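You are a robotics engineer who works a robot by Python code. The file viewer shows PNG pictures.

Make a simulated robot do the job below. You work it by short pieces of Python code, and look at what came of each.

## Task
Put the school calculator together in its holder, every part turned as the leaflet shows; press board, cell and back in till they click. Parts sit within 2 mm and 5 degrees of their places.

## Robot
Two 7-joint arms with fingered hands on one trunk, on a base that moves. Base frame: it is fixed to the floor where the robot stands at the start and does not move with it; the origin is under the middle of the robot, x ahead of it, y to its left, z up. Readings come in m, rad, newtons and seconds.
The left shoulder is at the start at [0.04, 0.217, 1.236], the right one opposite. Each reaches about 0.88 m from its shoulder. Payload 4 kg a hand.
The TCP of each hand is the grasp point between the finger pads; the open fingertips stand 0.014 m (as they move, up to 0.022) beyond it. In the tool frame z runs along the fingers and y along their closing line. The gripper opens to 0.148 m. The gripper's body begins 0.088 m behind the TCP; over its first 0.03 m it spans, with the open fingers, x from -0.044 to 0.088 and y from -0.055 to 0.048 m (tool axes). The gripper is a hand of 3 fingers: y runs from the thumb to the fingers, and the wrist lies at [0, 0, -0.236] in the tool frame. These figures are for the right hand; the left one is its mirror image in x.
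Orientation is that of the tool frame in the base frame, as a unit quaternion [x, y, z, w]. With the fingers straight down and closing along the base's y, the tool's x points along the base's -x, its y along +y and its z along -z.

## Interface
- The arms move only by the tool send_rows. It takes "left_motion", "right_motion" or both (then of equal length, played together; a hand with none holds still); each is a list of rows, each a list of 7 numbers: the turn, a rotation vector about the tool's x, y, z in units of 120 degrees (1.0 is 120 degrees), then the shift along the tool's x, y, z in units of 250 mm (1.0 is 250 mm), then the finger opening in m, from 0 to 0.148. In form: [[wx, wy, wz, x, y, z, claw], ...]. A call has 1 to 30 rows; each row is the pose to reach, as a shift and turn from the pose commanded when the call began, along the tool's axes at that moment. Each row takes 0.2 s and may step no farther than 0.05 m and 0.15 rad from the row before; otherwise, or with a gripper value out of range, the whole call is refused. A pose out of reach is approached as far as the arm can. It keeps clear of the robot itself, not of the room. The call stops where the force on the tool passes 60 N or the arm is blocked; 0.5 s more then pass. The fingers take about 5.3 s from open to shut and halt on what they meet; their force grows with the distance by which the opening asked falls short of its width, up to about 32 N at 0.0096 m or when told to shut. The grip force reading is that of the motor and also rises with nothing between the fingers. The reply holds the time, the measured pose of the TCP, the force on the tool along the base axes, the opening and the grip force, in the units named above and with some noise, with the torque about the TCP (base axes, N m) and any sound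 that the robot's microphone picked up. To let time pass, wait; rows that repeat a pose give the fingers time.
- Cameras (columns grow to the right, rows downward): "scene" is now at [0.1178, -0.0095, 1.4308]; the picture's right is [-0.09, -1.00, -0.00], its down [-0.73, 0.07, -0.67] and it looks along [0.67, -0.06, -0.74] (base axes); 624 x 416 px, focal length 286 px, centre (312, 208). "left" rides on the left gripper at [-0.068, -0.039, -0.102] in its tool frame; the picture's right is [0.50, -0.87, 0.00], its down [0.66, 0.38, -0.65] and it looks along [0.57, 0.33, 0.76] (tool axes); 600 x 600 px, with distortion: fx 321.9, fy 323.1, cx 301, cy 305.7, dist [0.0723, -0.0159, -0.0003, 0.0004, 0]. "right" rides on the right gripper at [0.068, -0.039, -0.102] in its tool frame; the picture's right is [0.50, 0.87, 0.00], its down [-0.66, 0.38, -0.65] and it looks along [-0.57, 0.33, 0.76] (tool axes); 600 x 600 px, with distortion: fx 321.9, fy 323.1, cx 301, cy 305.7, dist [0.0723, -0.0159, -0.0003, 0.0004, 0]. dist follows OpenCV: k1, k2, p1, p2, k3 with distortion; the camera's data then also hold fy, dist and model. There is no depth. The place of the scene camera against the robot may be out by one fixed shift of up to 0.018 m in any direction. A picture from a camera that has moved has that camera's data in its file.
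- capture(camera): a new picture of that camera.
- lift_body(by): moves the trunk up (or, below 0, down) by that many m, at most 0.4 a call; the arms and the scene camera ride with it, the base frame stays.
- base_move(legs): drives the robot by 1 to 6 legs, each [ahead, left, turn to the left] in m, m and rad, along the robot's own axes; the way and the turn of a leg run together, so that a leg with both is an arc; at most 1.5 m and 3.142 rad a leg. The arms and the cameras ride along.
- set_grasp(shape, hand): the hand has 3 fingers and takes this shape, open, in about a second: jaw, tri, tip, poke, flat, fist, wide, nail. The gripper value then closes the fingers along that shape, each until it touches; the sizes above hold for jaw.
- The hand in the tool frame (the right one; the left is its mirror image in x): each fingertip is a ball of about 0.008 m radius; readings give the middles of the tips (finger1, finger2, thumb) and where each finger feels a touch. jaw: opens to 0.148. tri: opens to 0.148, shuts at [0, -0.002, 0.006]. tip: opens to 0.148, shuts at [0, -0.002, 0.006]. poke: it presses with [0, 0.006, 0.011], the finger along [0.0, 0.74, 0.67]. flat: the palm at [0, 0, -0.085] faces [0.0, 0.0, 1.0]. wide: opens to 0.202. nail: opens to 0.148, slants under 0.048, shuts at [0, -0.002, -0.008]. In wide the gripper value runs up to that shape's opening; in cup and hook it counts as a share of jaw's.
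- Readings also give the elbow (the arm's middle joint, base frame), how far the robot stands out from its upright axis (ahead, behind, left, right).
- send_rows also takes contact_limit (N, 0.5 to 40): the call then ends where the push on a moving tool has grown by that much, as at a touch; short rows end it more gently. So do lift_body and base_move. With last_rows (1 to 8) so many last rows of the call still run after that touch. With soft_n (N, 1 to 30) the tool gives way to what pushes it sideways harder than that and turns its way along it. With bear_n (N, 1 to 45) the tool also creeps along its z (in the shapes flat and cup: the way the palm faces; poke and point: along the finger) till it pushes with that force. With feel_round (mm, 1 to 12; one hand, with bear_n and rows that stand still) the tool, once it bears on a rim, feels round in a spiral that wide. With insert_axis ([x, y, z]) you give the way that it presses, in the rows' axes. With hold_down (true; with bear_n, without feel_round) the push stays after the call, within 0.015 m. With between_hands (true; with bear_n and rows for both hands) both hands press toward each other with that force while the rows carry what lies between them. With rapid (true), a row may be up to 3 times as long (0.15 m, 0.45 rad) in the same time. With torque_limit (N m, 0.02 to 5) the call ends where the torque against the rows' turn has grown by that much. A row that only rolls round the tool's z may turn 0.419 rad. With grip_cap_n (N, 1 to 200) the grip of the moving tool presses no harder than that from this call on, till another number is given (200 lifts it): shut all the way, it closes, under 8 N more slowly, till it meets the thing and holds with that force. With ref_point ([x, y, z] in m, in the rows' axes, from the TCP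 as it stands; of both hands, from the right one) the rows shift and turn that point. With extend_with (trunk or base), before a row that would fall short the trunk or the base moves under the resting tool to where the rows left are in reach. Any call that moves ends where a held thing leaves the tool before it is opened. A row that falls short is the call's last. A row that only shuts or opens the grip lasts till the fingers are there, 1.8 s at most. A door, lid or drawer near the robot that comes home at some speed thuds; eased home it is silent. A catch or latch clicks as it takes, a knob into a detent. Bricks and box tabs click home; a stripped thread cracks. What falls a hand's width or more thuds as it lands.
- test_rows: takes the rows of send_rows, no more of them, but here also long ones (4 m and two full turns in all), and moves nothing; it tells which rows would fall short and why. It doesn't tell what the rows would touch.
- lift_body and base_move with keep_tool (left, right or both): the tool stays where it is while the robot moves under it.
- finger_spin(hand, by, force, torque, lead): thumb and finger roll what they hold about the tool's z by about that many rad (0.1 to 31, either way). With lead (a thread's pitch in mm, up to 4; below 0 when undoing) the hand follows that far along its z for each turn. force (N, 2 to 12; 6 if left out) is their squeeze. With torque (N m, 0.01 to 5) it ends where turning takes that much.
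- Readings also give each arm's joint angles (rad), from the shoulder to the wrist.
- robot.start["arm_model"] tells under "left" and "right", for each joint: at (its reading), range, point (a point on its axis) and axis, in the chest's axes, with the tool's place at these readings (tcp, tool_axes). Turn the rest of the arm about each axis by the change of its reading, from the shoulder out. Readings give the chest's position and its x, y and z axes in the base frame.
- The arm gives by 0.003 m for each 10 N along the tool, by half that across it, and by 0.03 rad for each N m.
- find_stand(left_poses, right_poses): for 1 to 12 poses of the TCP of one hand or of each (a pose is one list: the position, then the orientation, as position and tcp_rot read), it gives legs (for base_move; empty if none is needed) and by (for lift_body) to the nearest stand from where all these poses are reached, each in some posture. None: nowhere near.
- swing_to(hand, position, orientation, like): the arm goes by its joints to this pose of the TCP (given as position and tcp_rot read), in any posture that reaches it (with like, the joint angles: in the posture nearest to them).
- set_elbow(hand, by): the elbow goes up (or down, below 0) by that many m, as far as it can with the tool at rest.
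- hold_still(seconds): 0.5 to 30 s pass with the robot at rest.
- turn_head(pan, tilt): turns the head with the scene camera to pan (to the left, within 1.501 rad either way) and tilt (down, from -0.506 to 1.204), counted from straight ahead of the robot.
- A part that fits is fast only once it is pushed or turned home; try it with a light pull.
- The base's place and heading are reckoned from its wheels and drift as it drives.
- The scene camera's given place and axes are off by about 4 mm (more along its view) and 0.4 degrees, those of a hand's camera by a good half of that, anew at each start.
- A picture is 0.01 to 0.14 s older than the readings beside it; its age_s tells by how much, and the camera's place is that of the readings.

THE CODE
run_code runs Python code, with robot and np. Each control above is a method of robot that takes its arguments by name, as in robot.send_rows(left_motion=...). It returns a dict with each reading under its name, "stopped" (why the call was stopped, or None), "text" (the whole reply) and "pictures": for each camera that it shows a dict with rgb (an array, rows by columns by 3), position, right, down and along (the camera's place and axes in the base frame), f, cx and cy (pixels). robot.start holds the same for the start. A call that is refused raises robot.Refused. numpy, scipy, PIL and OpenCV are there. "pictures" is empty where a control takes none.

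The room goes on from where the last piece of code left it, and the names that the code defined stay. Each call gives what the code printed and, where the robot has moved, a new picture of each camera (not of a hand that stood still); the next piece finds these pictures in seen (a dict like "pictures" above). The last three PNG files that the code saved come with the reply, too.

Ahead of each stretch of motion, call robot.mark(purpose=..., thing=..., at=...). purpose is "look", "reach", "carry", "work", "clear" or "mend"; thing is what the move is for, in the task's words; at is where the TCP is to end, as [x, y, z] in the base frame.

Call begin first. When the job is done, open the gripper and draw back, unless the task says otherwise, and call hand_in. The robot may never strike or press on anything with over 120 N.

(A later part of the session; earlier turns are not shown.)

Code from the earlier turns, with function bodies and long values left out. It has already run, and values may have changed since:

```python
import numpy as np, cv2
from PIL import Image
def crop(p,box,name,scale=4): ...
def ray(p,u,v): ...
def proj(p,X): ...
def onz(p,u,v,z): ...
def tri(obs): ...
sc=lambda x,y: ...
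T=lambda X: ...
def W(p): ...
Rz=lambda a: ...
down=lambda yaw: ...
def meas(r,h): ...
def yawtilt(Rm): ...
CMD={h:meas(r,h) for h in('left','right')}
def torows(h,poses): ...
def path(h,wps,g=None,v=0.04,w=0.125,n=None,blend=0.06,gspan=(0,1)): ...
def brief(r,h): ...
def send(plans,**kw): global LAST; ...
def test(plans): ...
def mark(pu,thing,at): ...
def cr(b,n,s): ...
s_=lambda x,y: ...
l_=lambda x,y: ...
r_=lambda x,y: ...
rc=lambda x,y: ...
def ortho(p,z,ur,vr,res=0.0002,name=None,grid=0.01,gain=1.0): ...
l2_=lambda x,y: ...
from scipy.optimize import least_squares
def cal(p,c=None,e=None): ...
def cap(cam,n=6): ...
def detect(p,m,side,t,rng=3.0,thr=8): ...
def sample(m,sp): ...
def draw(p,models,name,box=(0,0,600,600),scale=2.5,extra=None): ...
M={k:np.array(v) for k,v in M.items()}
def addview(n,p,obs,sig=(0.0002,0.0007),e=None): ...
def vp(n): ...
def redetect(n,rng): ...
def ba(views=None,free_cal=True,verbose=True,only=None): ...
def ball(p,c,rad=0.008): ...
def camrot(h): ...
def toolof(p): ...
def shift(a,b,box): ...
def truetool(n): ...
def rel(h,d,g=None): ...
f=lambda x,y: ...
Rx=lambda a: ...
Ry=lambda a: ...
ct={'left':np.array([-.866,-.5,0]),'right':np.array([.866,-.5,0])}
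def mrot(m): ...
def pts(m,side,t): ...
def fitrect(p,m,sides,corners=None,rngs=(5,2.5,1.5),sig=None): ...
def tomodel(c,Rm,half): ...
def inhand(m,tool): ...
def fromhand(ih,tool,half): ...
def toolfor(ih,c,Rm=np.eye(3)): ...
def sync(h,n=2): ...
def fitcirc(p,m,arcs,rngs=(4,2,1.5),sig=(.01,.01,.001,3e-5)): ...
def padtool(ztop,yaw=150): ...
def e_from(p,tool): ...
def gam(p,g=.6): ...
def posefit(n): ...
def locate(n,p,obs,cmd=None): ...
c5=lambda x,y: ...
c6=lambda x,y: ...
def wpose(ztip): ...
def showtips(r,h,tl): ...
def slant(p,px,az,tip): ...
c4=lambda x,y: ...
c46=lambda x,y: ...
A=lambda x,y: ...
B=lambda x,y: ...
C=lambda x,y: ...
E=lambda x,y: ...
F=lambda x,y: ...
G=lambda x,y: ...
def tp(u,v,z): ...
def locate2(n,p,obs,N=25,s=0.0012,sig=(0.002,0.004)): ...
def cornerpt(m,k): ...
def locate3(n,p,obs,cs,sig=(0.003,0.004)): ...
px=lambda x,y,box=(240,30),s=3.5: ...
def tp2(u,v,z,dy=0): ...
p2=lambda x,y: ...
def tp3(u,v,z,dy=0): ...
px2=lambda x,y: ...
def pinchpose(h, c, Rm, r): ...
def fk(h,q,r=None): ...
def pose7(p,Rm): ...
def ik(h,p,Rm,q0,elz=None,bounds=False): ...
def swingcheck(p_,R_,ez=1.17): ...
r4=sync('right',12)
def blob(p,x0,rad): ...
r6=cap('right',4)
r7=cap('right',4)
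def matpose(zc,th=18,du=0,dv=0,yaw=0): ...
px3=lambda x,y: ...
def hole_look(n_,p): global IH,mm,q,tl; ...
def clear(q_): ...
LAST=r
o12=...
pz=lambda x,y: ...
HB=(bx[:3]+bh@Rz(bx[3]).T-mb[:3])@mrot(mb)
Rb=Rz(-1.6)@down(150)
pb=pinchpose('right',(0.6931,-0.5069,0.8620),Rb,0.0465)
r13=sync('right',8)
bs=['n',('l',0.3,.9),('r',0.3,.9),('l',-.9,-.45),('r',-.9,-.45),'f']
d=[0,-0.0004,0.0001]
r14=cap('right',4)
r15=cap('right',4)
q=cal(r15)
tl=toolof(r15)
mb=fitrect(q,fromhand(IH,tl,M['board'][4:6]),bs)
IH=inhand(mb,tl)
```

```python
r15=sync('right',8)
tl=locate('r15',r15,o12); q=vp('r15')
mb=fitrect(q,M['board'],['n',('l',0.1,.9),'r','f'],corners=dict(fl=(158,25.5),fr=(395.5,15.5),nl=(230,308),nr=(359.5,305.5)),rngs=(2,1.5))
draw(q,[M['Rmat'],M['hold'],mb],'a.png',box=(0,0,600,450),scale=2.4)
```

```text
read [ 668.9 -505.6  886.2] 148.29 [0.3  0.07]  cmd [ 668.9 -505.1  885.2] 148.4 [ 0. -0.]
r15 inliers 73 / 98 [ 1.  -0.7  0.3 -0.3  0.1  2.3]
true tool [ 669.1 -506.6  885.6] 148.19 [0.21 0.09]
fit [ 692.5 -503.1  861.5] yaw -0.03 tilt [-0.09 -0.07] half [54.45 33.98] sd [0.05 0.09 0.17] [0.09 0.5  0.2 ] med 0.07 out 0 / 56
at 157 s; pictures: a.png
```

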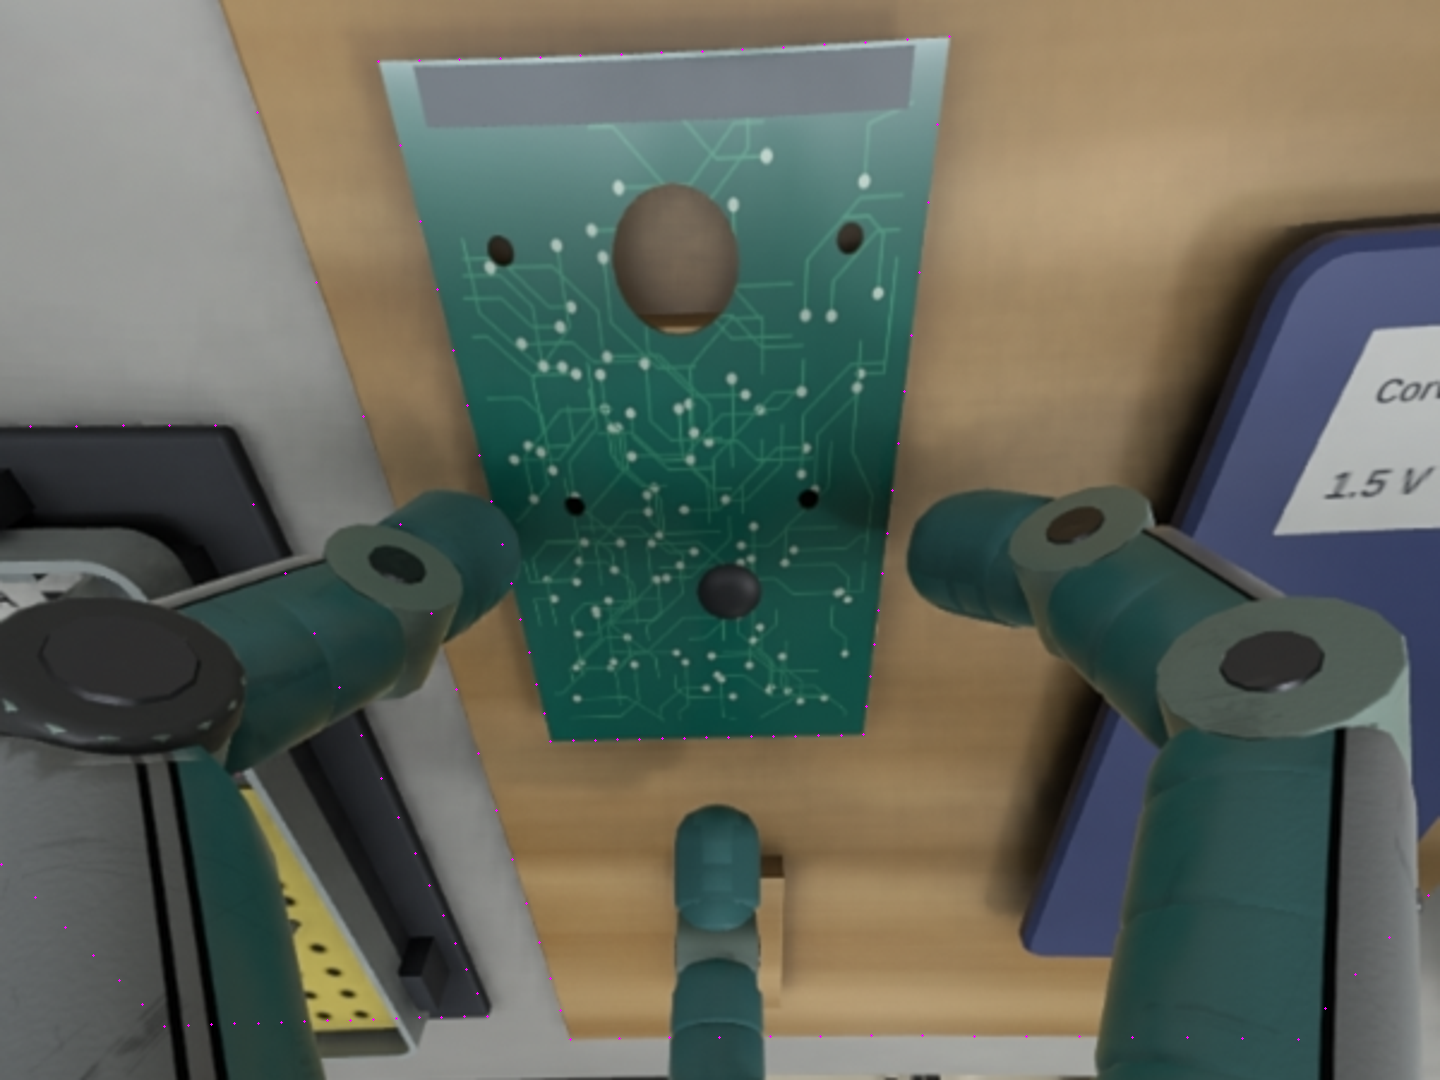

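```python
M['board']=mb[:6].copy(); CMD['right']=tl
pb=np.array([0.6765,-0.5033,0.8682]); Rb=Rx(-0.3)@down(150)
mark('mend','board',pb)
r=send({'right':path('right',[(pb+[-0.001,0,0.011],Rb),(pb,Rb)],g=0.087,n=5,gspan=(0,0.5))})
r=send({'right':[rel('right',[0,0,0],0.080),rel('right',[0,0,0],0.070),rel('right',[0,0,0],0.070)]},grip_cap_n=5)
r16=cap('right',4); q=cal(r16); tl=toolof(r16)
mb=fitrect(q,M['board'],bs,rngs=(8,4,2,1.5)); IH=inhand(mb,tl); print(IH[0]); showtips(LAST,'right',tl)
```

```text
t=158.2 stop=None right p=[ 0.676  -0.5021  0.8675] yaw=149.87 tilt=[-0.0855 -0.2126] F=[0.3625 0.2205 0.2   ] Tq=[ 0.0095  0.0389 -0.01  ] w=0.0861 gf=0.0
   tips [[0.044, 0.0259, 0.0061], [-0.0443, 0.0244, 0.0058], [0.0001, -0.0507, 0.0052]] q [1.539, 0.44, -2.22, 1.562, -1.895, 1.059, -0.185]
   extra {"right joints allow a turn about the tool's z of": [3.84, -2.793]}
    []
t=159.5 stop=None right p=[ 0.6761 -0.5018  0.8677] yaw=149.87 tilt=[-0.0855 -0.2126] F=[-0.6776 -0.2466  0.5   ] Tq=[-0.0194  0.0047 -0.04  ] w=0.0738 gf=5.0
   tips [[0.0394, 0.0236, 0.0061], [-0.0353, 0.0203, 0.0051], [-0.0004, -0.0471, 0.0055]] q [1.539, 0.44, -2.22, 1.562, -1.897, 1.059, -0.183]
   extra {'left_mean force': [-0.11, 0.06, -0.15], 'right_mean force': [0.03, 0.05, 0.23], 'right_touch': [[0.0364, 0.0182, 0.0058], [-0.0312, 0.0184, 0.0062], [0.0033, -0.0409, 0.0069]], "right joints allow a turn about the tool's z of": [3.84, -2.793]}
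    []
fit [ 694.6 -502.9  861. ] yaw -0.84 tilt [ 0.16 -0.1 ] half [54.46 33.98] sd [0.05 0.08 0.12] [0.05 0.4  0.13] med 0.06 out 0 / 82
[ 0.016  -0.0088  0.0068]
[ 698.6194 -542.688   861.8275] [0.1119 6.1767 0.2935]
[ 635.6467 -502.3654  862.5375] [ 4.5042 -0.4139 -1.0821]
[ 699.6459 -461.5611  862.3401] [ 0.0967 -7.2211 -1.3915]
at 160 s; pictures: scene, right
```

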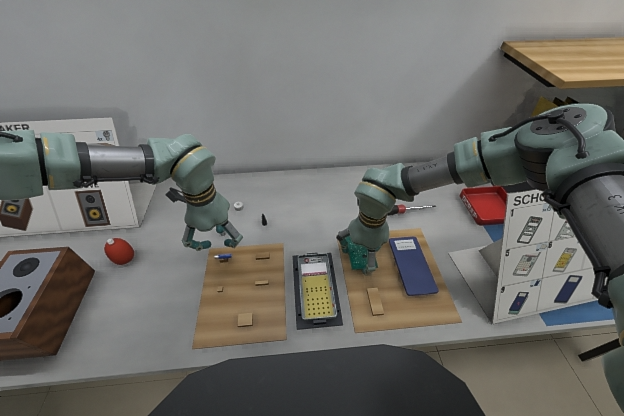

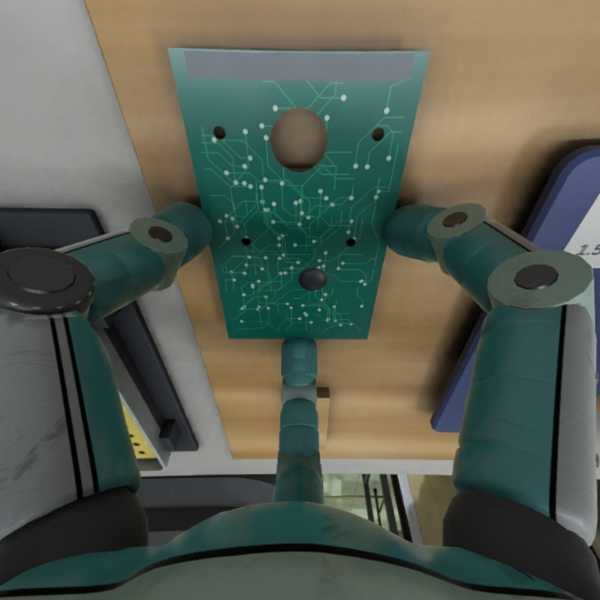

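```python
mark('carry','board',(0.568,-0.3717,0.895))
r=send({'right':[rel('right',[0,0,z]) for z in (0.002,0.006,0.011,0.015)]})
r17=cap('right',4); q=cal(r17); tl=toolof(r17)
mb=fitrect(q,fromhand(IH,tl,M['board'][4:6]),bs); IH=inhand(mb,tl); print(IH[0]); showtips(LAST,'right',tl)
```

```text
t=160.9 stop=None right p=[ 0.6769 -0.5016  0.8843] yaw=149.98 tilt=[-0.0853 -0.2127] F=[-0.1731  0.5568  0.3   ] Tq=[ 0.0145  0.0171 -0.01  ] w=0.0646 gf=0.0
   tips [[0.0336, 0.0198, 0.0058], [-0.033, 0.0194, 0.0049], [-0.0003, -0.0415, 0.0058]] q [1.571, 0.452, -2.215, 1.592, -1.888, 1.082, -0.187]
   extra {'right_touch': [[0.0348, 0.016, 0.014], None, None], "right joints allow a turn about the tool's z of": [3.84, -2.793]}
    []
fit [ 697.2 -503.7  874.4] yaw -2.66 tilt [-3.72  0.32] half [54.45 33.98] sd [0.07 0.8  0.83] [0.21 3.   0.8 ] med 0.04 out 0 / 39
[ 0.0168 -0.0083  0.009 ]
[ 697.6088 -536.3734  877.4896] [ 2.9703  2.6915 -8.1886]
[ 640.2053 -502.5977  878.2444] None
[ 699.059  -466.3392  877.5558] None
at 161 s; pictures: scene, right
```

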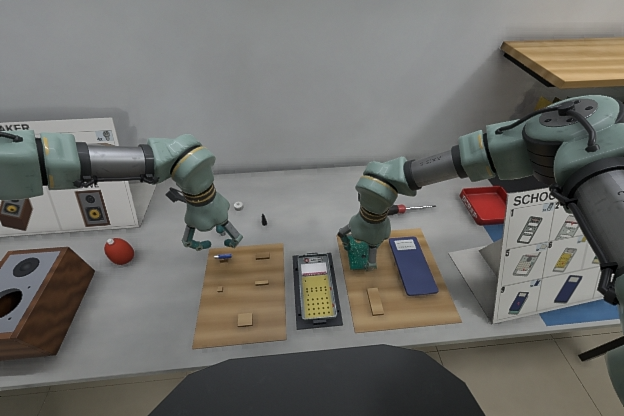

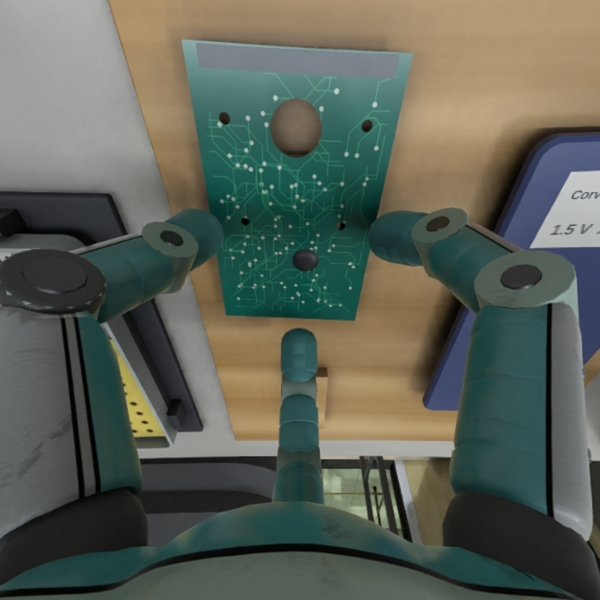

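```python
r17=sync('right',8)
o17={'Rmat':[('l',0.65,0.98),('l',-0.9,0.0),('n',0.75,0.95),('n',-0.2,0.3)],'hold':[('f',-0.9,-0.5),('r',-0.6,0.1)],'matS':[('n',-0.8,0.0)]}
tl=locate('r17',r17,o17); q=vp('r17'); showtips(LAST,'right',tl)
mb=fitrect(q,M['board'],['n',('l',0.2,.9),('r',0.2,.9),('l',-.9,-.5),('r',-.9,-.5),'f'],corners=dict(fl=(181,39.5),fr=(413,52.5),nl=(226,316),nr=(355,320)),rngs=(2,1.5))
for c in('fl','fr','nl','nr'): print(c,cornerpt(mb,c))
crop(r17,(130,20,480,400),'a.png',3.4); crop(r16,(130,20,480,400),'b.png',3.4)
```

```text
read [ 678.5 -502.4  883.3] 149.87 [ 0.05 -0.17]  cmd [ 676.5 -503.3  883.2] 150.0 [-0.3 -0. ]
r17 inliers 66 / 98 [ 0.5  1.4  1.3 -0.7 -0.2  3.4]
true tool [ 676.5 -502.9  883.2] 149.71 [-0.07 -0.13]
[ 695.5463 -536.9406  877.4875] [ 2.9715  2.666  -8.1965]
[ 638.2355 -503.0072  878.2131] None
[ 697.1871 -466.9106  877.4043] None
fit [ 694.6 -501.1  861.4] yaw -2.92 tilt [-0.89 -0.02] half [54.46 33.97] sd [0.05 0.09 0.15] [0.06 0.48 0.16] med 0.07 out 0 / 84
fl [ 0.7507 -0.47    0.8609]
fr [ 0.7473 -0.5378  0.8619]
nl [ 0.642  -0.4644  0.8608]
nr [ 0.6385 -0.5323  0.8618]
at 161 s; pictures: a.png, b.png
```

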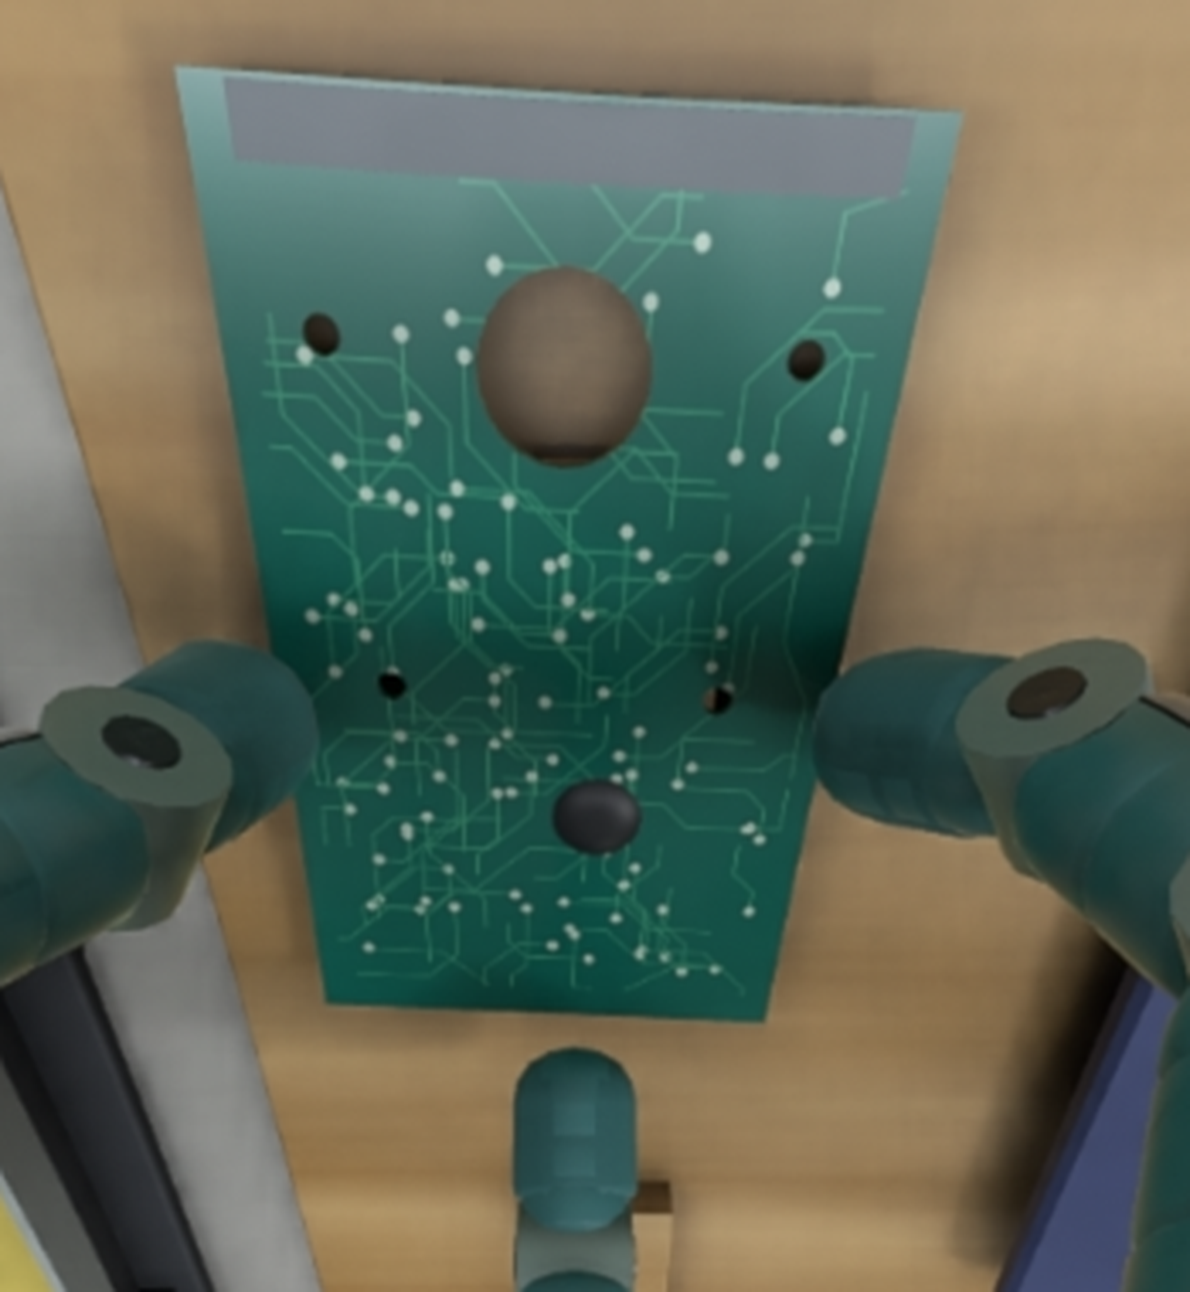

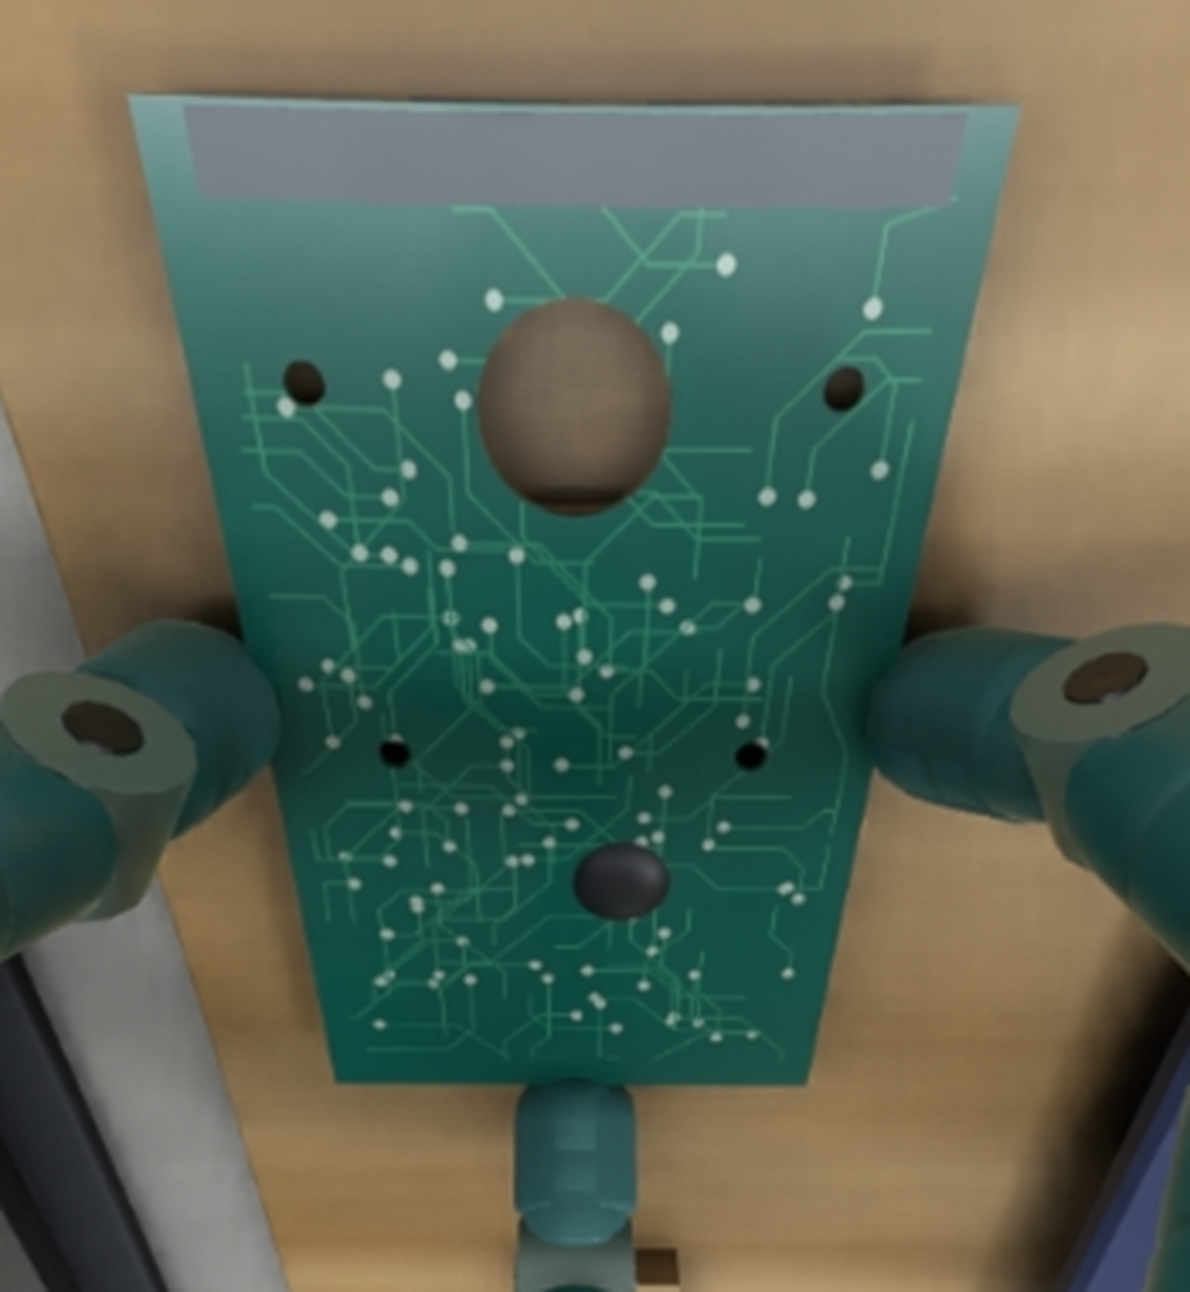

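```python
M['board']=mb[:6].copy(); M['board'][2]=0.8615; CMD['right']=tl
Rb=Rz(-2.9)@Rx(-0.9)@down(150)
pb=pinchpose('right',M['board'][:3]+Rz(-2.9)@np.array([-0.004,-0.0005,0.0001]),Rb,0.0462); print(pb)
mark('mend','board',pb)
rows=path('right',[(pb+[0,0,0.013],Rb),(pb,Rb)],g=0.087,n=6,gspan=(0,0.5),blend=0.1)
r=send({'right':rows})
r18=sync('right',6)
tl=locate('r18',r18,{'board':bs,'Rmat':[('l',0.7,0.98),('n',0.75,0.95),('n',-0.2,0.3)]}); showtips(LAST,'right',tl); print(inhand(M['board'],tl)[0])
```

```text
[ 0.6675 -0.5002  0.8676]
t=162.7 stop=None right p=[ 0.6675 -0.5001  0.8673] yaw=147.31 tilt=[-1.0836  0.0902] F=[-0.0972  0.0237  0.1   ] Tq=[ 0.0486 -0.0118 -0.01  ] w=0.0857 gf=0.0
   tips [[0.044, 0.0262, 0.0052], [-0.0439, 0.0258, 0.0053], [-0.0006, -0.0507, 0.0065]] q [1.541, 0.435, -2.224, 1.595, -1.929, 1.079, -0.098]
   extra {'right_touch': [None, None, [-0.005, -0.0563, 0.0134]], "right joints allow a turn about the tool's z of": [3.665, -2.793]}
    []
read [ 668.7 -499.7  868.2] 147.31 [-1.02  0.01]  cmd [ 667.5 -500.2  867.6] 147.1 [-0.9   0.05]
r18 inliers 102 / 126 [ 0.8  0.6  1.5 -1.2 -0.4  2.1]
true tool [ 667.2 -500.4  867.6] 147.2 [-1.08  0.08]
[ 689.9588 -546.3139  863.1927] None
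[ 616.2897 -498.37    862.2856] None
[ 694.1253 -457.5546  860.212 ] [-0.6741  6.9593 -7.0317]
[ 0.0234 -0.0143  0.006 ]
at 163 s; pictures: scene, right
```

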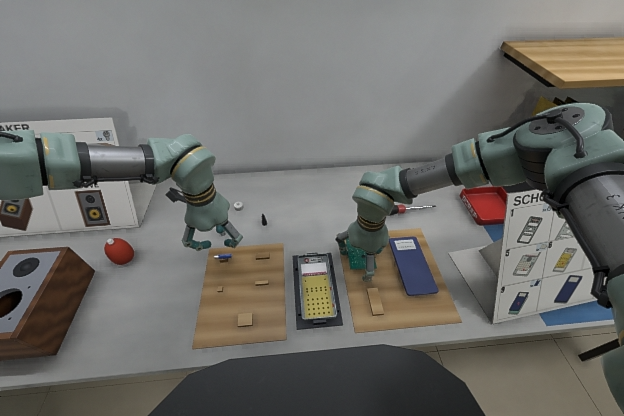

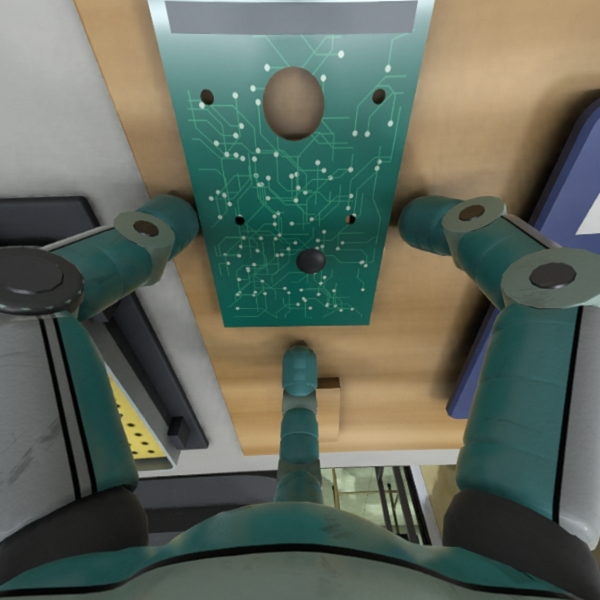

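```python
p_=CMD['right'][0]+np.array([0,0,-0.0003]); R_=Rx(0.35)@CMD['right'][1]
r=send({'right':[(p_,R_,0.080),(p_,R_,0.0735),(p_,R_,0.0735)]},grip_cap_n=5)
bs=['n',('l',0.35,.85),('r',0.35,.85),('l',-.9,-.5),('r',-.9,-.5)]
def boardfit(p,q,m0,rngs=(5,2.5,1.5),use=(0,1,2,3),sides=None):
    m0=np.r_[m0,0,0] if len(m0)==6 else np.array(m0)
    m=fitrect(q,m0,sides or bs,rngs=rngs,sig=[.003,.003,.002,.1,3e-5,3e-5,.1,.05])
    hs=np.array([blob(p,x,rad) for x,rad in zip(proj(q,m[:3]+HB@mrot(m).T),(9,9,6,6))])
    dd=[(sp[0],detect(q,m,*sample(m,sp),1.5)) for sp in (sides or bs)]; dd=[x for x in dd if len(x[1])]
    def f(x):
        mx=np.r_[x[:4],m[4:6],x[4:]]
        e=np.concatenate([((proj(q,pts(mx,s,d[:,0]))-d[:,1:3])*d[:,3:5]).sum(1) for s,d in dd])
        return np.r_[e,((proj(q,mx[:3]+HB@mrot(mx).T)-hs)[list(use)]).ravel()*1.5]
    s=least_squares(f,np.r_[m[:4],m[6:]],x_scale=1e-3,loss='soft_l1',f_scale=.4); m=np.r_[s.x[:4],m[4:6],s.x[4:]]
    print('board',np.round(m[:3]*1000,1),np.round(np.degrees(m[[3,6,7]]),2),np.round(s.fun[-8:],1)); return m
r19=cap('right',4); q=cal(r19); tl=toolof(r19)
mb=boardfit(r19,q,M['board']); IH=inhand(mb,tl); print(IH[0]); showtips(LAST,'right',tl)
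```

```text
t=164.1 stop=None right p=[ 0.6671 -0.5003  0.8675] yaw=147.31 tilt=[-0.5719  0.1204] F=[0.218  0.0498 1.8   ] Tq=[-0.0509  0.0021 -0.02  ] w=0.0734 gf=1.0
   tips [[0.0388, 0.0245, 0.0059], [-0.0348, 0.0202, 0.0059], [0.0005, -0.0457, 0.0061]] q [1.539, 0.442, -2.22, 1.597, -1.927, 1.072, -0.101]
   extra {'left_mean force': [0.01, -0.13, 0.38], 'right_mean force': [-0.06, 0.33, 1.19], 'right_touch': [[0.0371, 0.019, 0.008], [-0.0369, 0.0169, 0.0151], [0.0028, -0.0408, 0.0057]], "right joints allow a turn about the tool's z of": [3.665, -2.793]}
    []
fit [ 693.5 -501.2  861.3] yaw -3.37 tilt [ 0.08 -0.3 ] half [54.46 33.97] sd [0.28 0.08 0.15] [0.06 0.4  0.18] med 0.05 out 0 / 70
board [ 693.6 -501.2  861.3] [-3.36  0.15 -0.23] [ 0.  -0.  -0.1  0.  -0.1  0.1 -0.1  0.2]
[ 0.0224 -0.0124  0.0063]
[ 687.572  -541.0825  862.0604] [ 1.5412  5.5267 -2.1518]
[ 627.9297 -497.7473  861.5075] [ 0.0319  3.82   -9.2383]
[ 693.2117 -461.3191  861.0807] [-0.7088 -5.3622  0.4518]
at 164 s; pictures: scene, right
```

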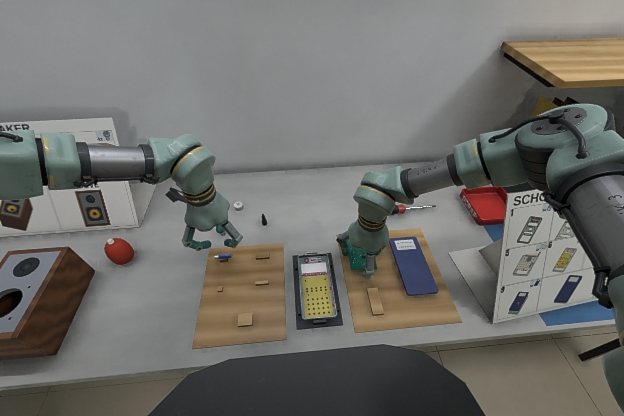

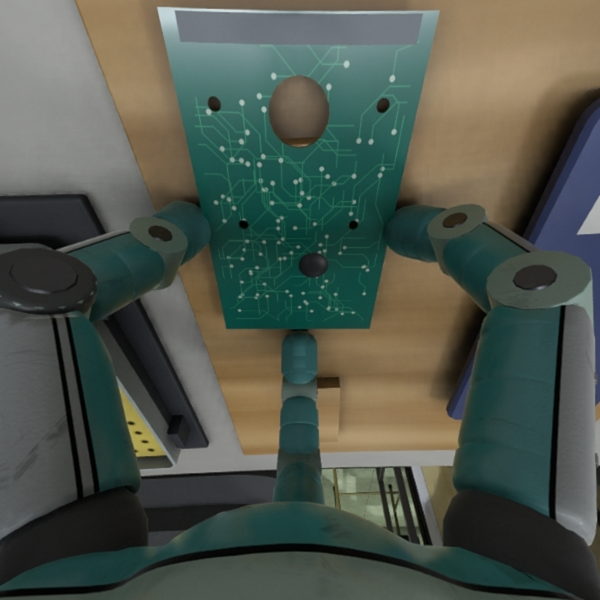

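```python
mark('carry','board',(0.563,-0.3717,0.895))
r=send({'right':[rel('right',[0,0,0.001],0.0705),rel('right',[0,0,0.0025],0.0705),rel('right',[0,0,0.004],0.0705)]})
def inh():
    global mb,IH,tl,q,pic
    pic=cap('right',4); q=cal(pic); tl=toolof(pic)
    mb=boardfit(pic,q,fromhand(IH,tl,M['board'][4:6])); IH=inhand(mb,tl); print('IH',IH[0]*1000,'edge z L/R',[round((IH[0]+IH[1]@np.array([-0.003,s*0.034,0]))[2]*1000,2) for s in(1,-1)]); showtips(LAST,'right',tl)
inh()
```

```text
t=165.4 stop=stopped in row 3 (right hand): the held thing left the tool; the commanded pose is now the measured one right p=[ 0.668  -0.501   0.8716] yaw=147.31 tilt=[-0.5719  0.1204] F=[-0.7748 -0.2229 -0.4   ] Tq=[0. 0. 0.] w=0.0698 gf=0.2
   tips [[0.0383, 0.0223, 0.0056], [-0.0385, 0.0206, 0.0061], [-0.0004, -0.0432, 0.0058]] q [1.546, 0.445, -2.22, 1.606, -1.925, 1.077, -0.103]
   extra {"right joints allow a turn about the tool's z of": [3.665, -2.967], 'stopped in row 3 (right hand)': 'the held thing left the tool; the commanded pose is now the measured one'}
    []
fit [ 692.2 -501.4  863.4] yaw -2.89 tilt [1.76 0.49] half [54.46 33.97] sd [0.4  0.21 0.15] [0.06 1.1  0.19] med 0.05 out 1 / 60
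board [ 692.6 -503.7  866.5] [-2.95 14.36 -0.17] [-0.2 -0.1 -0.   0.4  0.  -0.3  0.  -0. ]
IH [ 22.6297 -11.275    5.551 ] edge z L/R [np.float64(-3.23), np.float64(14.28)]
[ 687.6735 -540.427   866.7873] None
[ 623.9583 -497.5204  865.905 ] None
[ 690.4834 -464.4064  865.8187] None
at 166 s; pictures: scene, right
```

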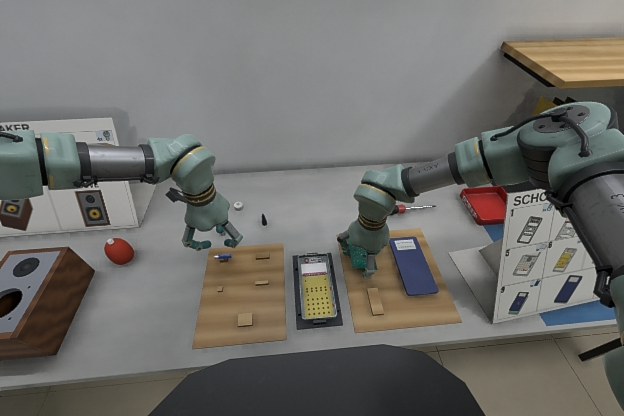

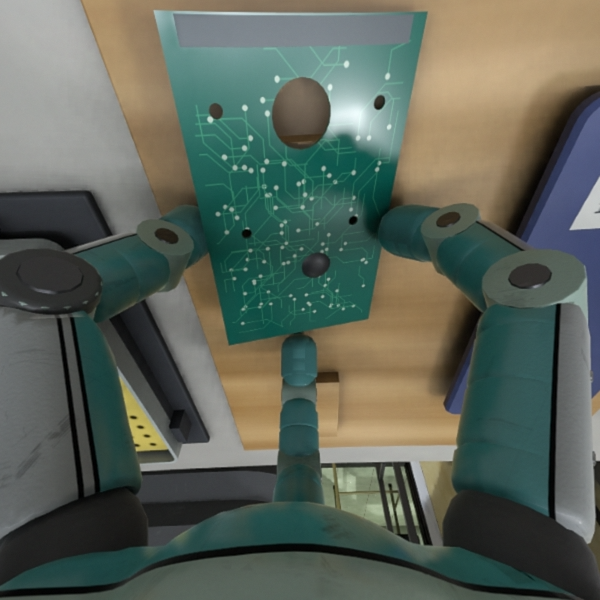

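```python
r20=pic
ims=[]
for p_,nm in ((r6,'r6'),(r7,'r7'),(r16,'r16'),(r19,'r19'),(r20,'r20')):
    q_=cal(p_); t_=toolof(p_)
    ex=np.concatenate([ball(q_,t_[0]+t_[1]@np.array(t)) for t in p_['r']['right_fingertips']])
    row=[]
    for box in ((135,190,235,280),(370,190,470,280),(265,320,335,410)):
        pp=dict(q_); pp['rgb']=np.clip(255*(p_['rgbf']/255)**0.6,0,255).astype(np.uint8)
        draw(pp,[],'t.bmp',box=box,scale=3.2,extra=ex); row.append(np.array(Image.open('t.bmp')))
    ims.append(np.hstack(row))
Image.fromarray(np.vstack(ims)).save('a.png')
print(robot.start['text'][:3000])
```

```text
t: 0.0
left_position: [0.4367, 0.1162, 1.1693]
left_tcp_rot: [0.0, 1.0, 0.0, -0.002]
left_ft_force: [-0.1, -1.0, 0.1]
left_ft_torque: [0.01, 0.0, 0.01]
left_width: 0.1479
left_grip_force: 0.0
left_shape: jaw
left_fingertips: [[-0.0716, 0.0421, 0.0064], [0.0708, 0.0415, 0.006], [0.0, -0.082, 0.0052]]
left_joint angles: [1.997, 0.538, -1.59, 1.855, -1.847, 2.035, -0.92]
left_elbow: [0.3386, 0.3789, 1.3732]
right_position: [0.413, -0.3153, 1.17]
right_tcp_rot: [0.001, 1.0, 0.001, 0.0]
right_ft_force: [-0.2, -0.1, 0.3]
right_ft_torque: [0.01, -0.01, 0.02]
right_width: 0.1478
right_grip_force: 0.0
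right_shape: jaw
right_fingertips: [[0.0711, 0.0416, 0.0058], [-0.0706, 0.0403, 0.0066], [-0.0002, -0.082, 0.0064]]
right_joint angles: [-0.407, 2.4, 0.459, 1.946, -1.309, 1.468, 1.77]
right_elbow: [0.1761, -0.4541, 1.4807]
trunk travel left (down, up): [-0.406, 0.1]
robot x, y, heading: [-0.0051, 0.0002, 0.001]
stands out: [0.532, 0.276, 0.437, 0.535]
chest position: [0.0054, -0.0006, 1.2355]
chest axes: [[1.0, 0.0, -0.004], [0.0, 1.0, 0.0007], [0.004, -0.0007, 1.0]]
head pan, tilt: [-0.093, 0.826]
at 166 s; pictures: a.png
```

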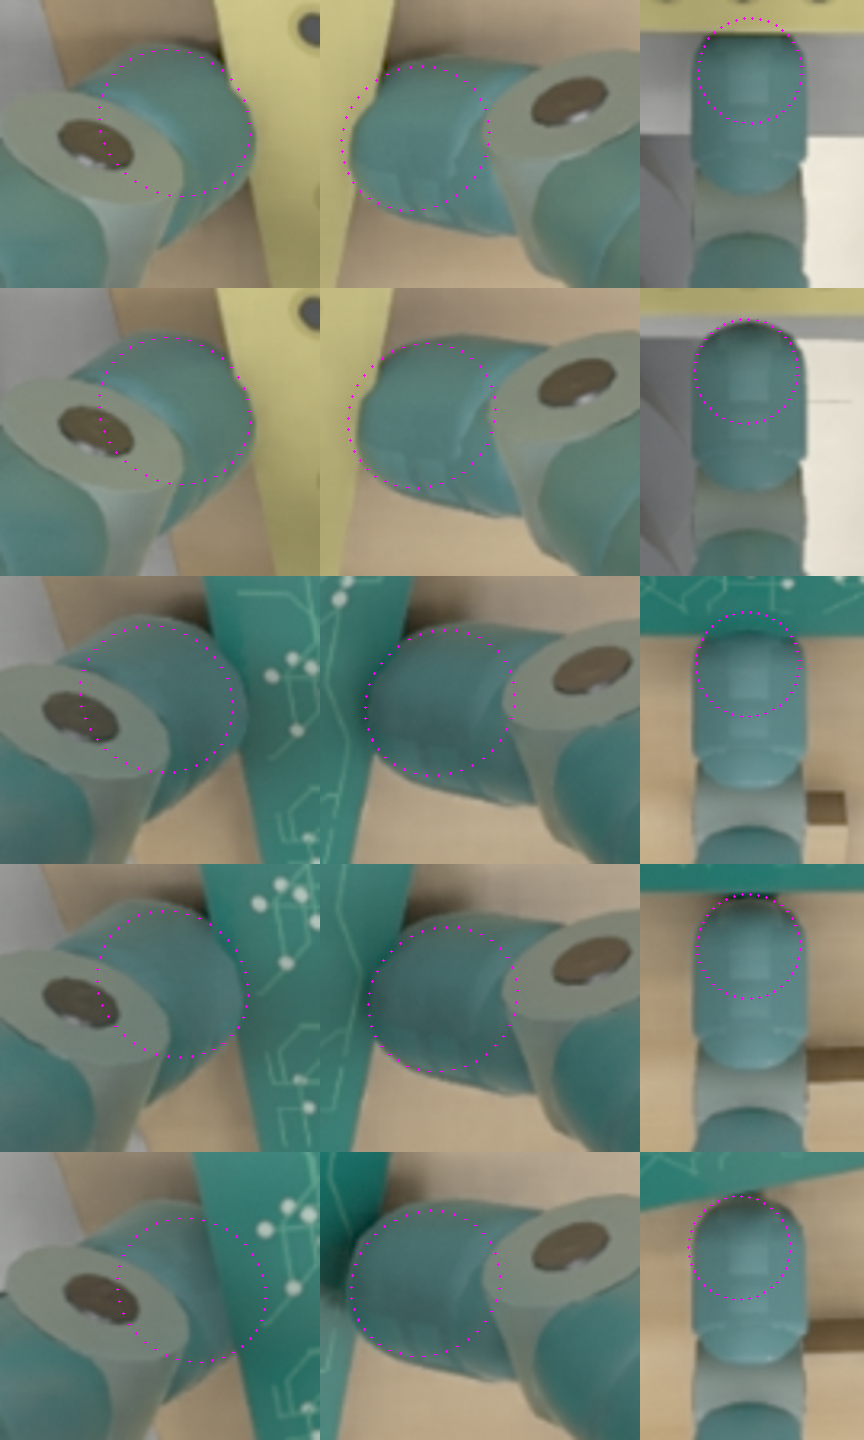

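```python
def knuckle(p,px_,az):
    t0,R0=toolof(p); o,d=ray(cal(p),*px_); o=R0.T@(o-t0); d=R0.T@d
    rad=np.array([np.cos(az),np.sin(az),0]); lat=np.cross([0,0,1],rad); lat*=np.sign(lat@ct[p['cam']])
    X=o+d*(0.0095-o@lat)/(d@lat); return X@rad*1000,X[2]*1000
for nm,p_,a,b in (('r4',r4,(139.5,224.5),(477.7,209)),('r7',r7,(165,235.6),(450,220)),('r16',r16,(160,234),(455.6,219.7)),('r19',r19,(160,234.5),(455,220.6)),('r20',r20,(166.5,235.6),(448.5,219.5)),('r15',r15,(165,235),(448,219)),('r17',r17,(171,238),(438,223))):
    tp_=np.array(p_['r']['right_fingertips'])*1000; o=[]
    for x,az,t in ((a,-np.pi/2,tp_[2]),(b,np.pi/6,tp_[0])):
        x=blob(p_,x,14); k=knuckle(p_,x,az); rr=np.hypot(*t[:2])
        o.append((np.round(k,1).tolist(),round(rr,1),round(np.degrees(np.arctan2(k[0]-rr,6-k[1])),1)))
    print(nm,o)
```

```text
r4 [([56.5, -17.2], np.float64(54.2), np.float64(5.6)), ([63.5, -15.7], np.float64(54.7), np.float64(22.2))]
r7 [([49.6, -16.6], np.float64(45.4), np.float64(10.5)), ([56.6, -14.7], np.float64(44.1), np.float64(31.1))]
r16 [([50.7, -17.3], np.float64(47.1), np.float64(8.7)), ([57.6, -15.7], np.float64(45.9), np.float64(28.2))]
r19 [([50.8, -17.0], np.float64(45.7), np.float64(12.5)), ([57.4, -16.0], np.float64(45.9), np.float64(27.7))]
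r20 [([49.0, -16.8], np.float64(43.2), np.float64(14.3)), ([56.2, -14.3], np.float64(44.3), np.float64(30.4))]
r15 [([49.4, -16.7], np.float64(44.2), np.float64(12.9)), ([56.2, -13.9], np.float64(43.6), np.float64(32.3))]
r17 [([47.6, -16.9], np.float64(41.5), np.float64(15.0)), ([53.3, -14.1], np.float64(39.0), np.float64(35.5))]
at 166 s; pictures: none, as the robot has not moved
```

```python
mark('mend','board',CMD['right'][0])
r=send({'right':[rel('right',[0,0,0],0.078),rel('right',[0,0,0],0.087)]})
r21=sync('right',6)
tl=locate('r21',r21,{'Rmat':[('l',0.7,0.98),('n',0.75,0.95),('n',-0.2,0.3),('l',-0.9,0.0)],'hold':[('f',-0.9,-0.5),('r',-0.6,0.1)]}); q=vp('r21')
draw(q,[M['Rmat'],M['hold'],M['board']],'a.png',box=(0,0,600,460),scale=2.4)
```

```text
t=166.6 stop=None right p=[ 0.6681 -0.5006  0.8719] yaw=147.31 tilt=[-0.5719  0.1204] F=[ 0.1021 -0.8483 -0.2   ] Tq=[ 0.0073 -0.0121 -0.01  ] w=0.086 gf=0.1
   tips [[0.0442, 0.0252, 0.0062], [-0.0444, 0.026, 0.006], [-0.0006, -0.0508, 0.0066]] q [1.546, 0.445, -2.218, 1.606, -1.925, 1.077, -0.103]
   extra {'left_mean force': [-0.02, 0.07, -0.39], 'right_mean force': [-0.1, -0.28, 0.15], "right joints allow a turn about the tool's z of": [3.665, -2.967]}
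    []
read [ 667.5 -500.8  872.1] 147.32 [-0.57  0.04]  cmd [ 668.  -501.   871.6] 147.1 [-0.55  0.05]
r21 inliers 53 / 84 [ 0.4 -0.1  0.3  0.2 -2.   0.6]
true tool [ 667.4 -500.9  871.8] 147.22 [-0.51  0.02]
at 167 s; pictures: scene, right, a.png
```

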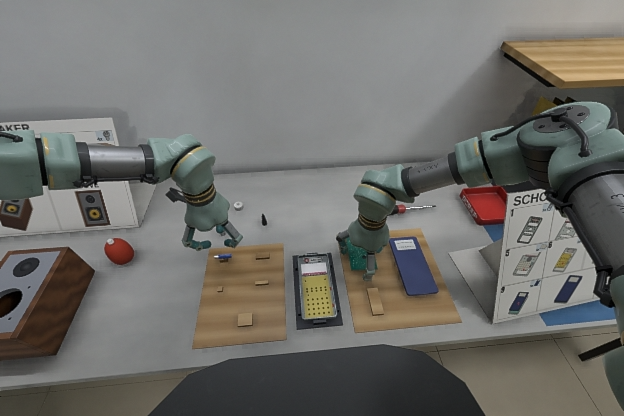

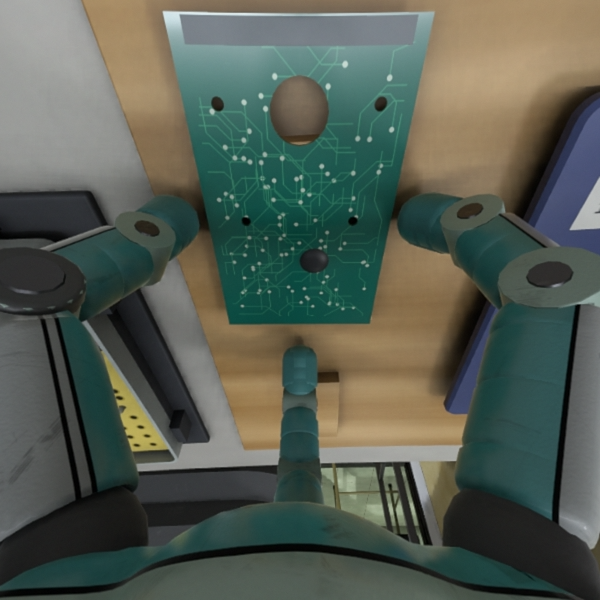

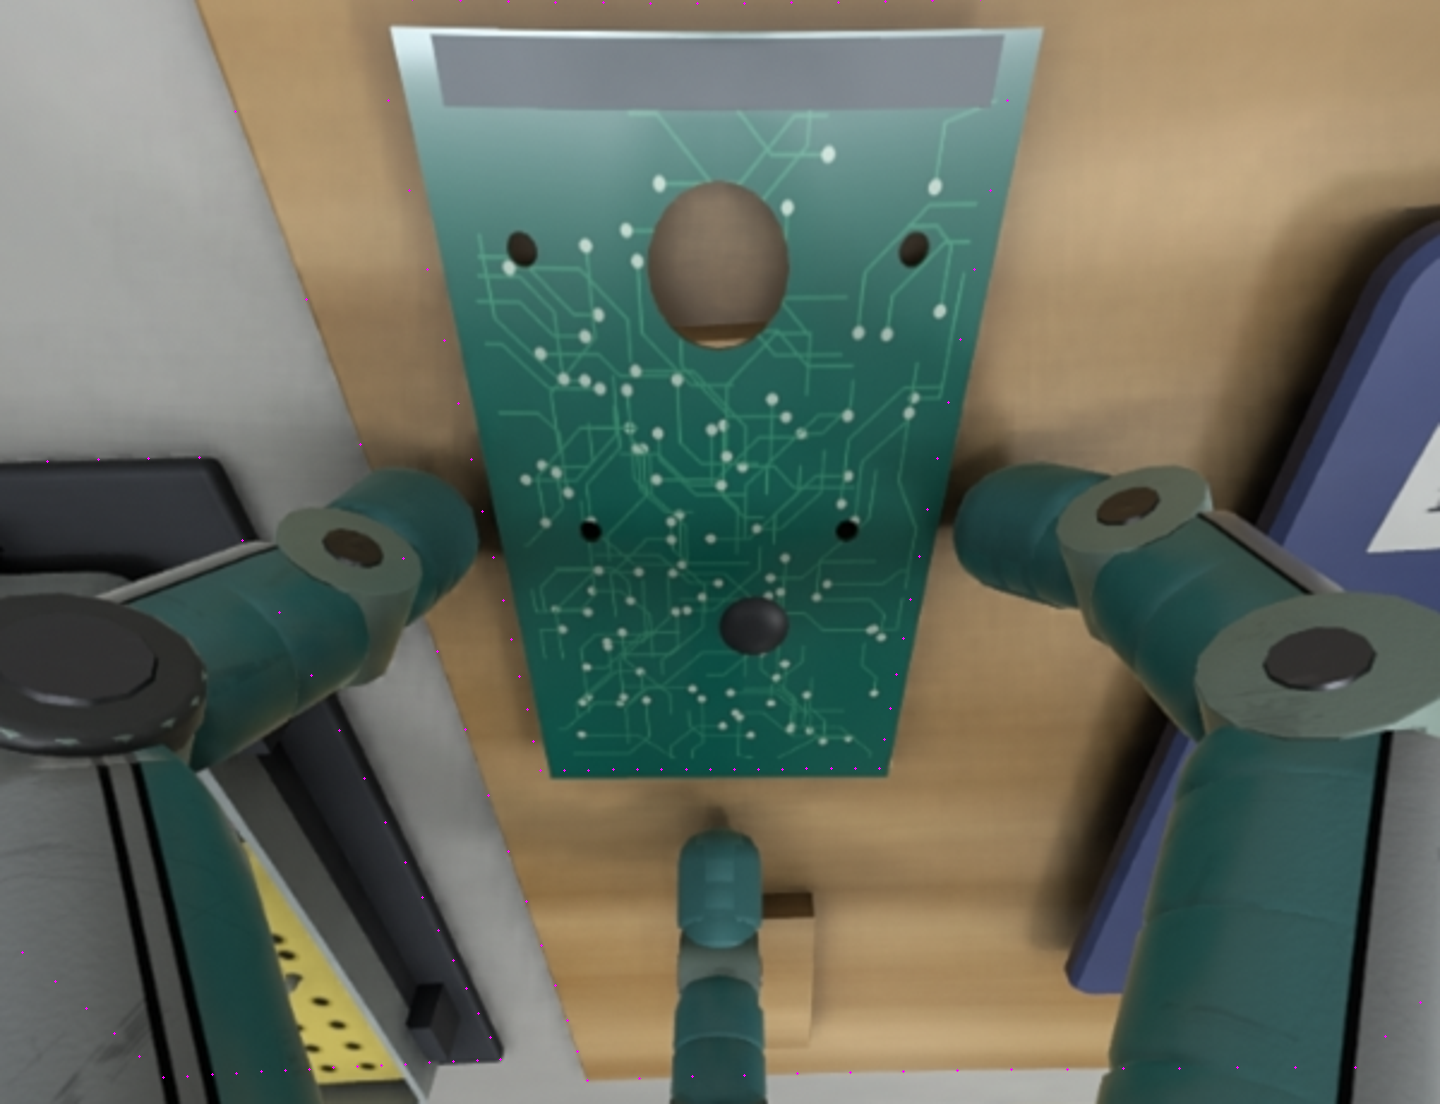

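```python
m0=M['board'].copy(); m0[:2]=0.6922,-0.5035
mb=boardfit(r21,q,m0); M['board']=mb[:6].copy(); M['board'][2]=0.8612
CMD['right']=tl
Rb=Rz(np.degrees(mb[3]))@Rx(-10.5)@down(240)
ph=pinchpose('right',(0.6945,mb[1]+0.004,0.879),Rb,0.080); print(ph)
rows=path('right',[(CMD['right'][0]+[0.002,-0.004,0.018],Rz(8)@CMD['right'][1]),(ph+[0,0,0.001],Rb)],g=0.144,n=16,blend=0.02)
rows=[(p_+np.array([0,0,dz]),R_,w_) for (p_,R_,w_),dz in zip(rows,[0.004,0.003]+[0]*14)]
for x in rows[:5]: print(np.round(x[0],4),yawtilt(x[1])[0])
test({'right':rows})
mark('mend','board',ph)
r=send({'right':rows}); print(clear(np.array(LAST['right_joint angles'])))
r22=sync('right',8)
draw(cal(r22),[M['Rmat'],M['hold'],M['board']],'a.png',box=(0,0,600,460),scale=2.4)
```

```text
fit [ 692.3 -503.   861.7] yaw -3.07 tilt [ 0.11 -0.19] half [54.46 33.97] sd [0.29 0.08 0.15] [0.06 0.42 0.19] med 0.07 out 0 / 70
board [ 692.4 -503.   861.8] [-3.07  0.17 -0.09] [-0.   0.1 -0.1 -0.  -0.3  0.   0.2  0.2]
[ 0.6925 -0.5372  0.8922]
[ 0.668  -0.502   0.8808] 149.44839355812573
[ 0.6692 -0.5044  0.8898] 154.21324201071056
[ 0.6709 -0.507   0.89  ] 160.51703294872806
[ 0.6727 -0.5095  0.8903] 166.8123096912316
[ 0.6745 -0.512   0.8905] 173.10915141745798
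every row is in reach
right fingertips at the last pose, as now bent (base frame): [[0.839, -0.325, 0.883], [0.81, -0.407, 0.897], [0.752, -0.342, 0.883]]
t=170.3 stop=None right p=[ 0.6928 -0.5349  0.893 ] yaw=-123.15 tilt=[-10.5867   0.8726] F=[-0.654  -0.1494  0.    ] Tq=[0.0121 0.0073 0.    ] w=0.144 gf=0.0
   tips [[0.07, 0.0406, 0.0059], [-0.07, 0.0399, 0.0055], [-0.0001, -0.08, 0.006]] q [1.602, 0.394, -2.251, 1.511, -1.929, 1.264, -1.789]
   extra {"right joints allow a turn about the tool's z of": [5.236, -1.222]}
    []
(array([ 0.561, -0.672,  1.298]), 0.181, 0.151)
read [ 692.9 -535.7  893.2] -123.16 [-10.54   0.81]  cmd [ 692.5 -537.2  893.2] -123.07 [-10.48   0.56]
at 170 s; pictures: scene, right, a.png
```

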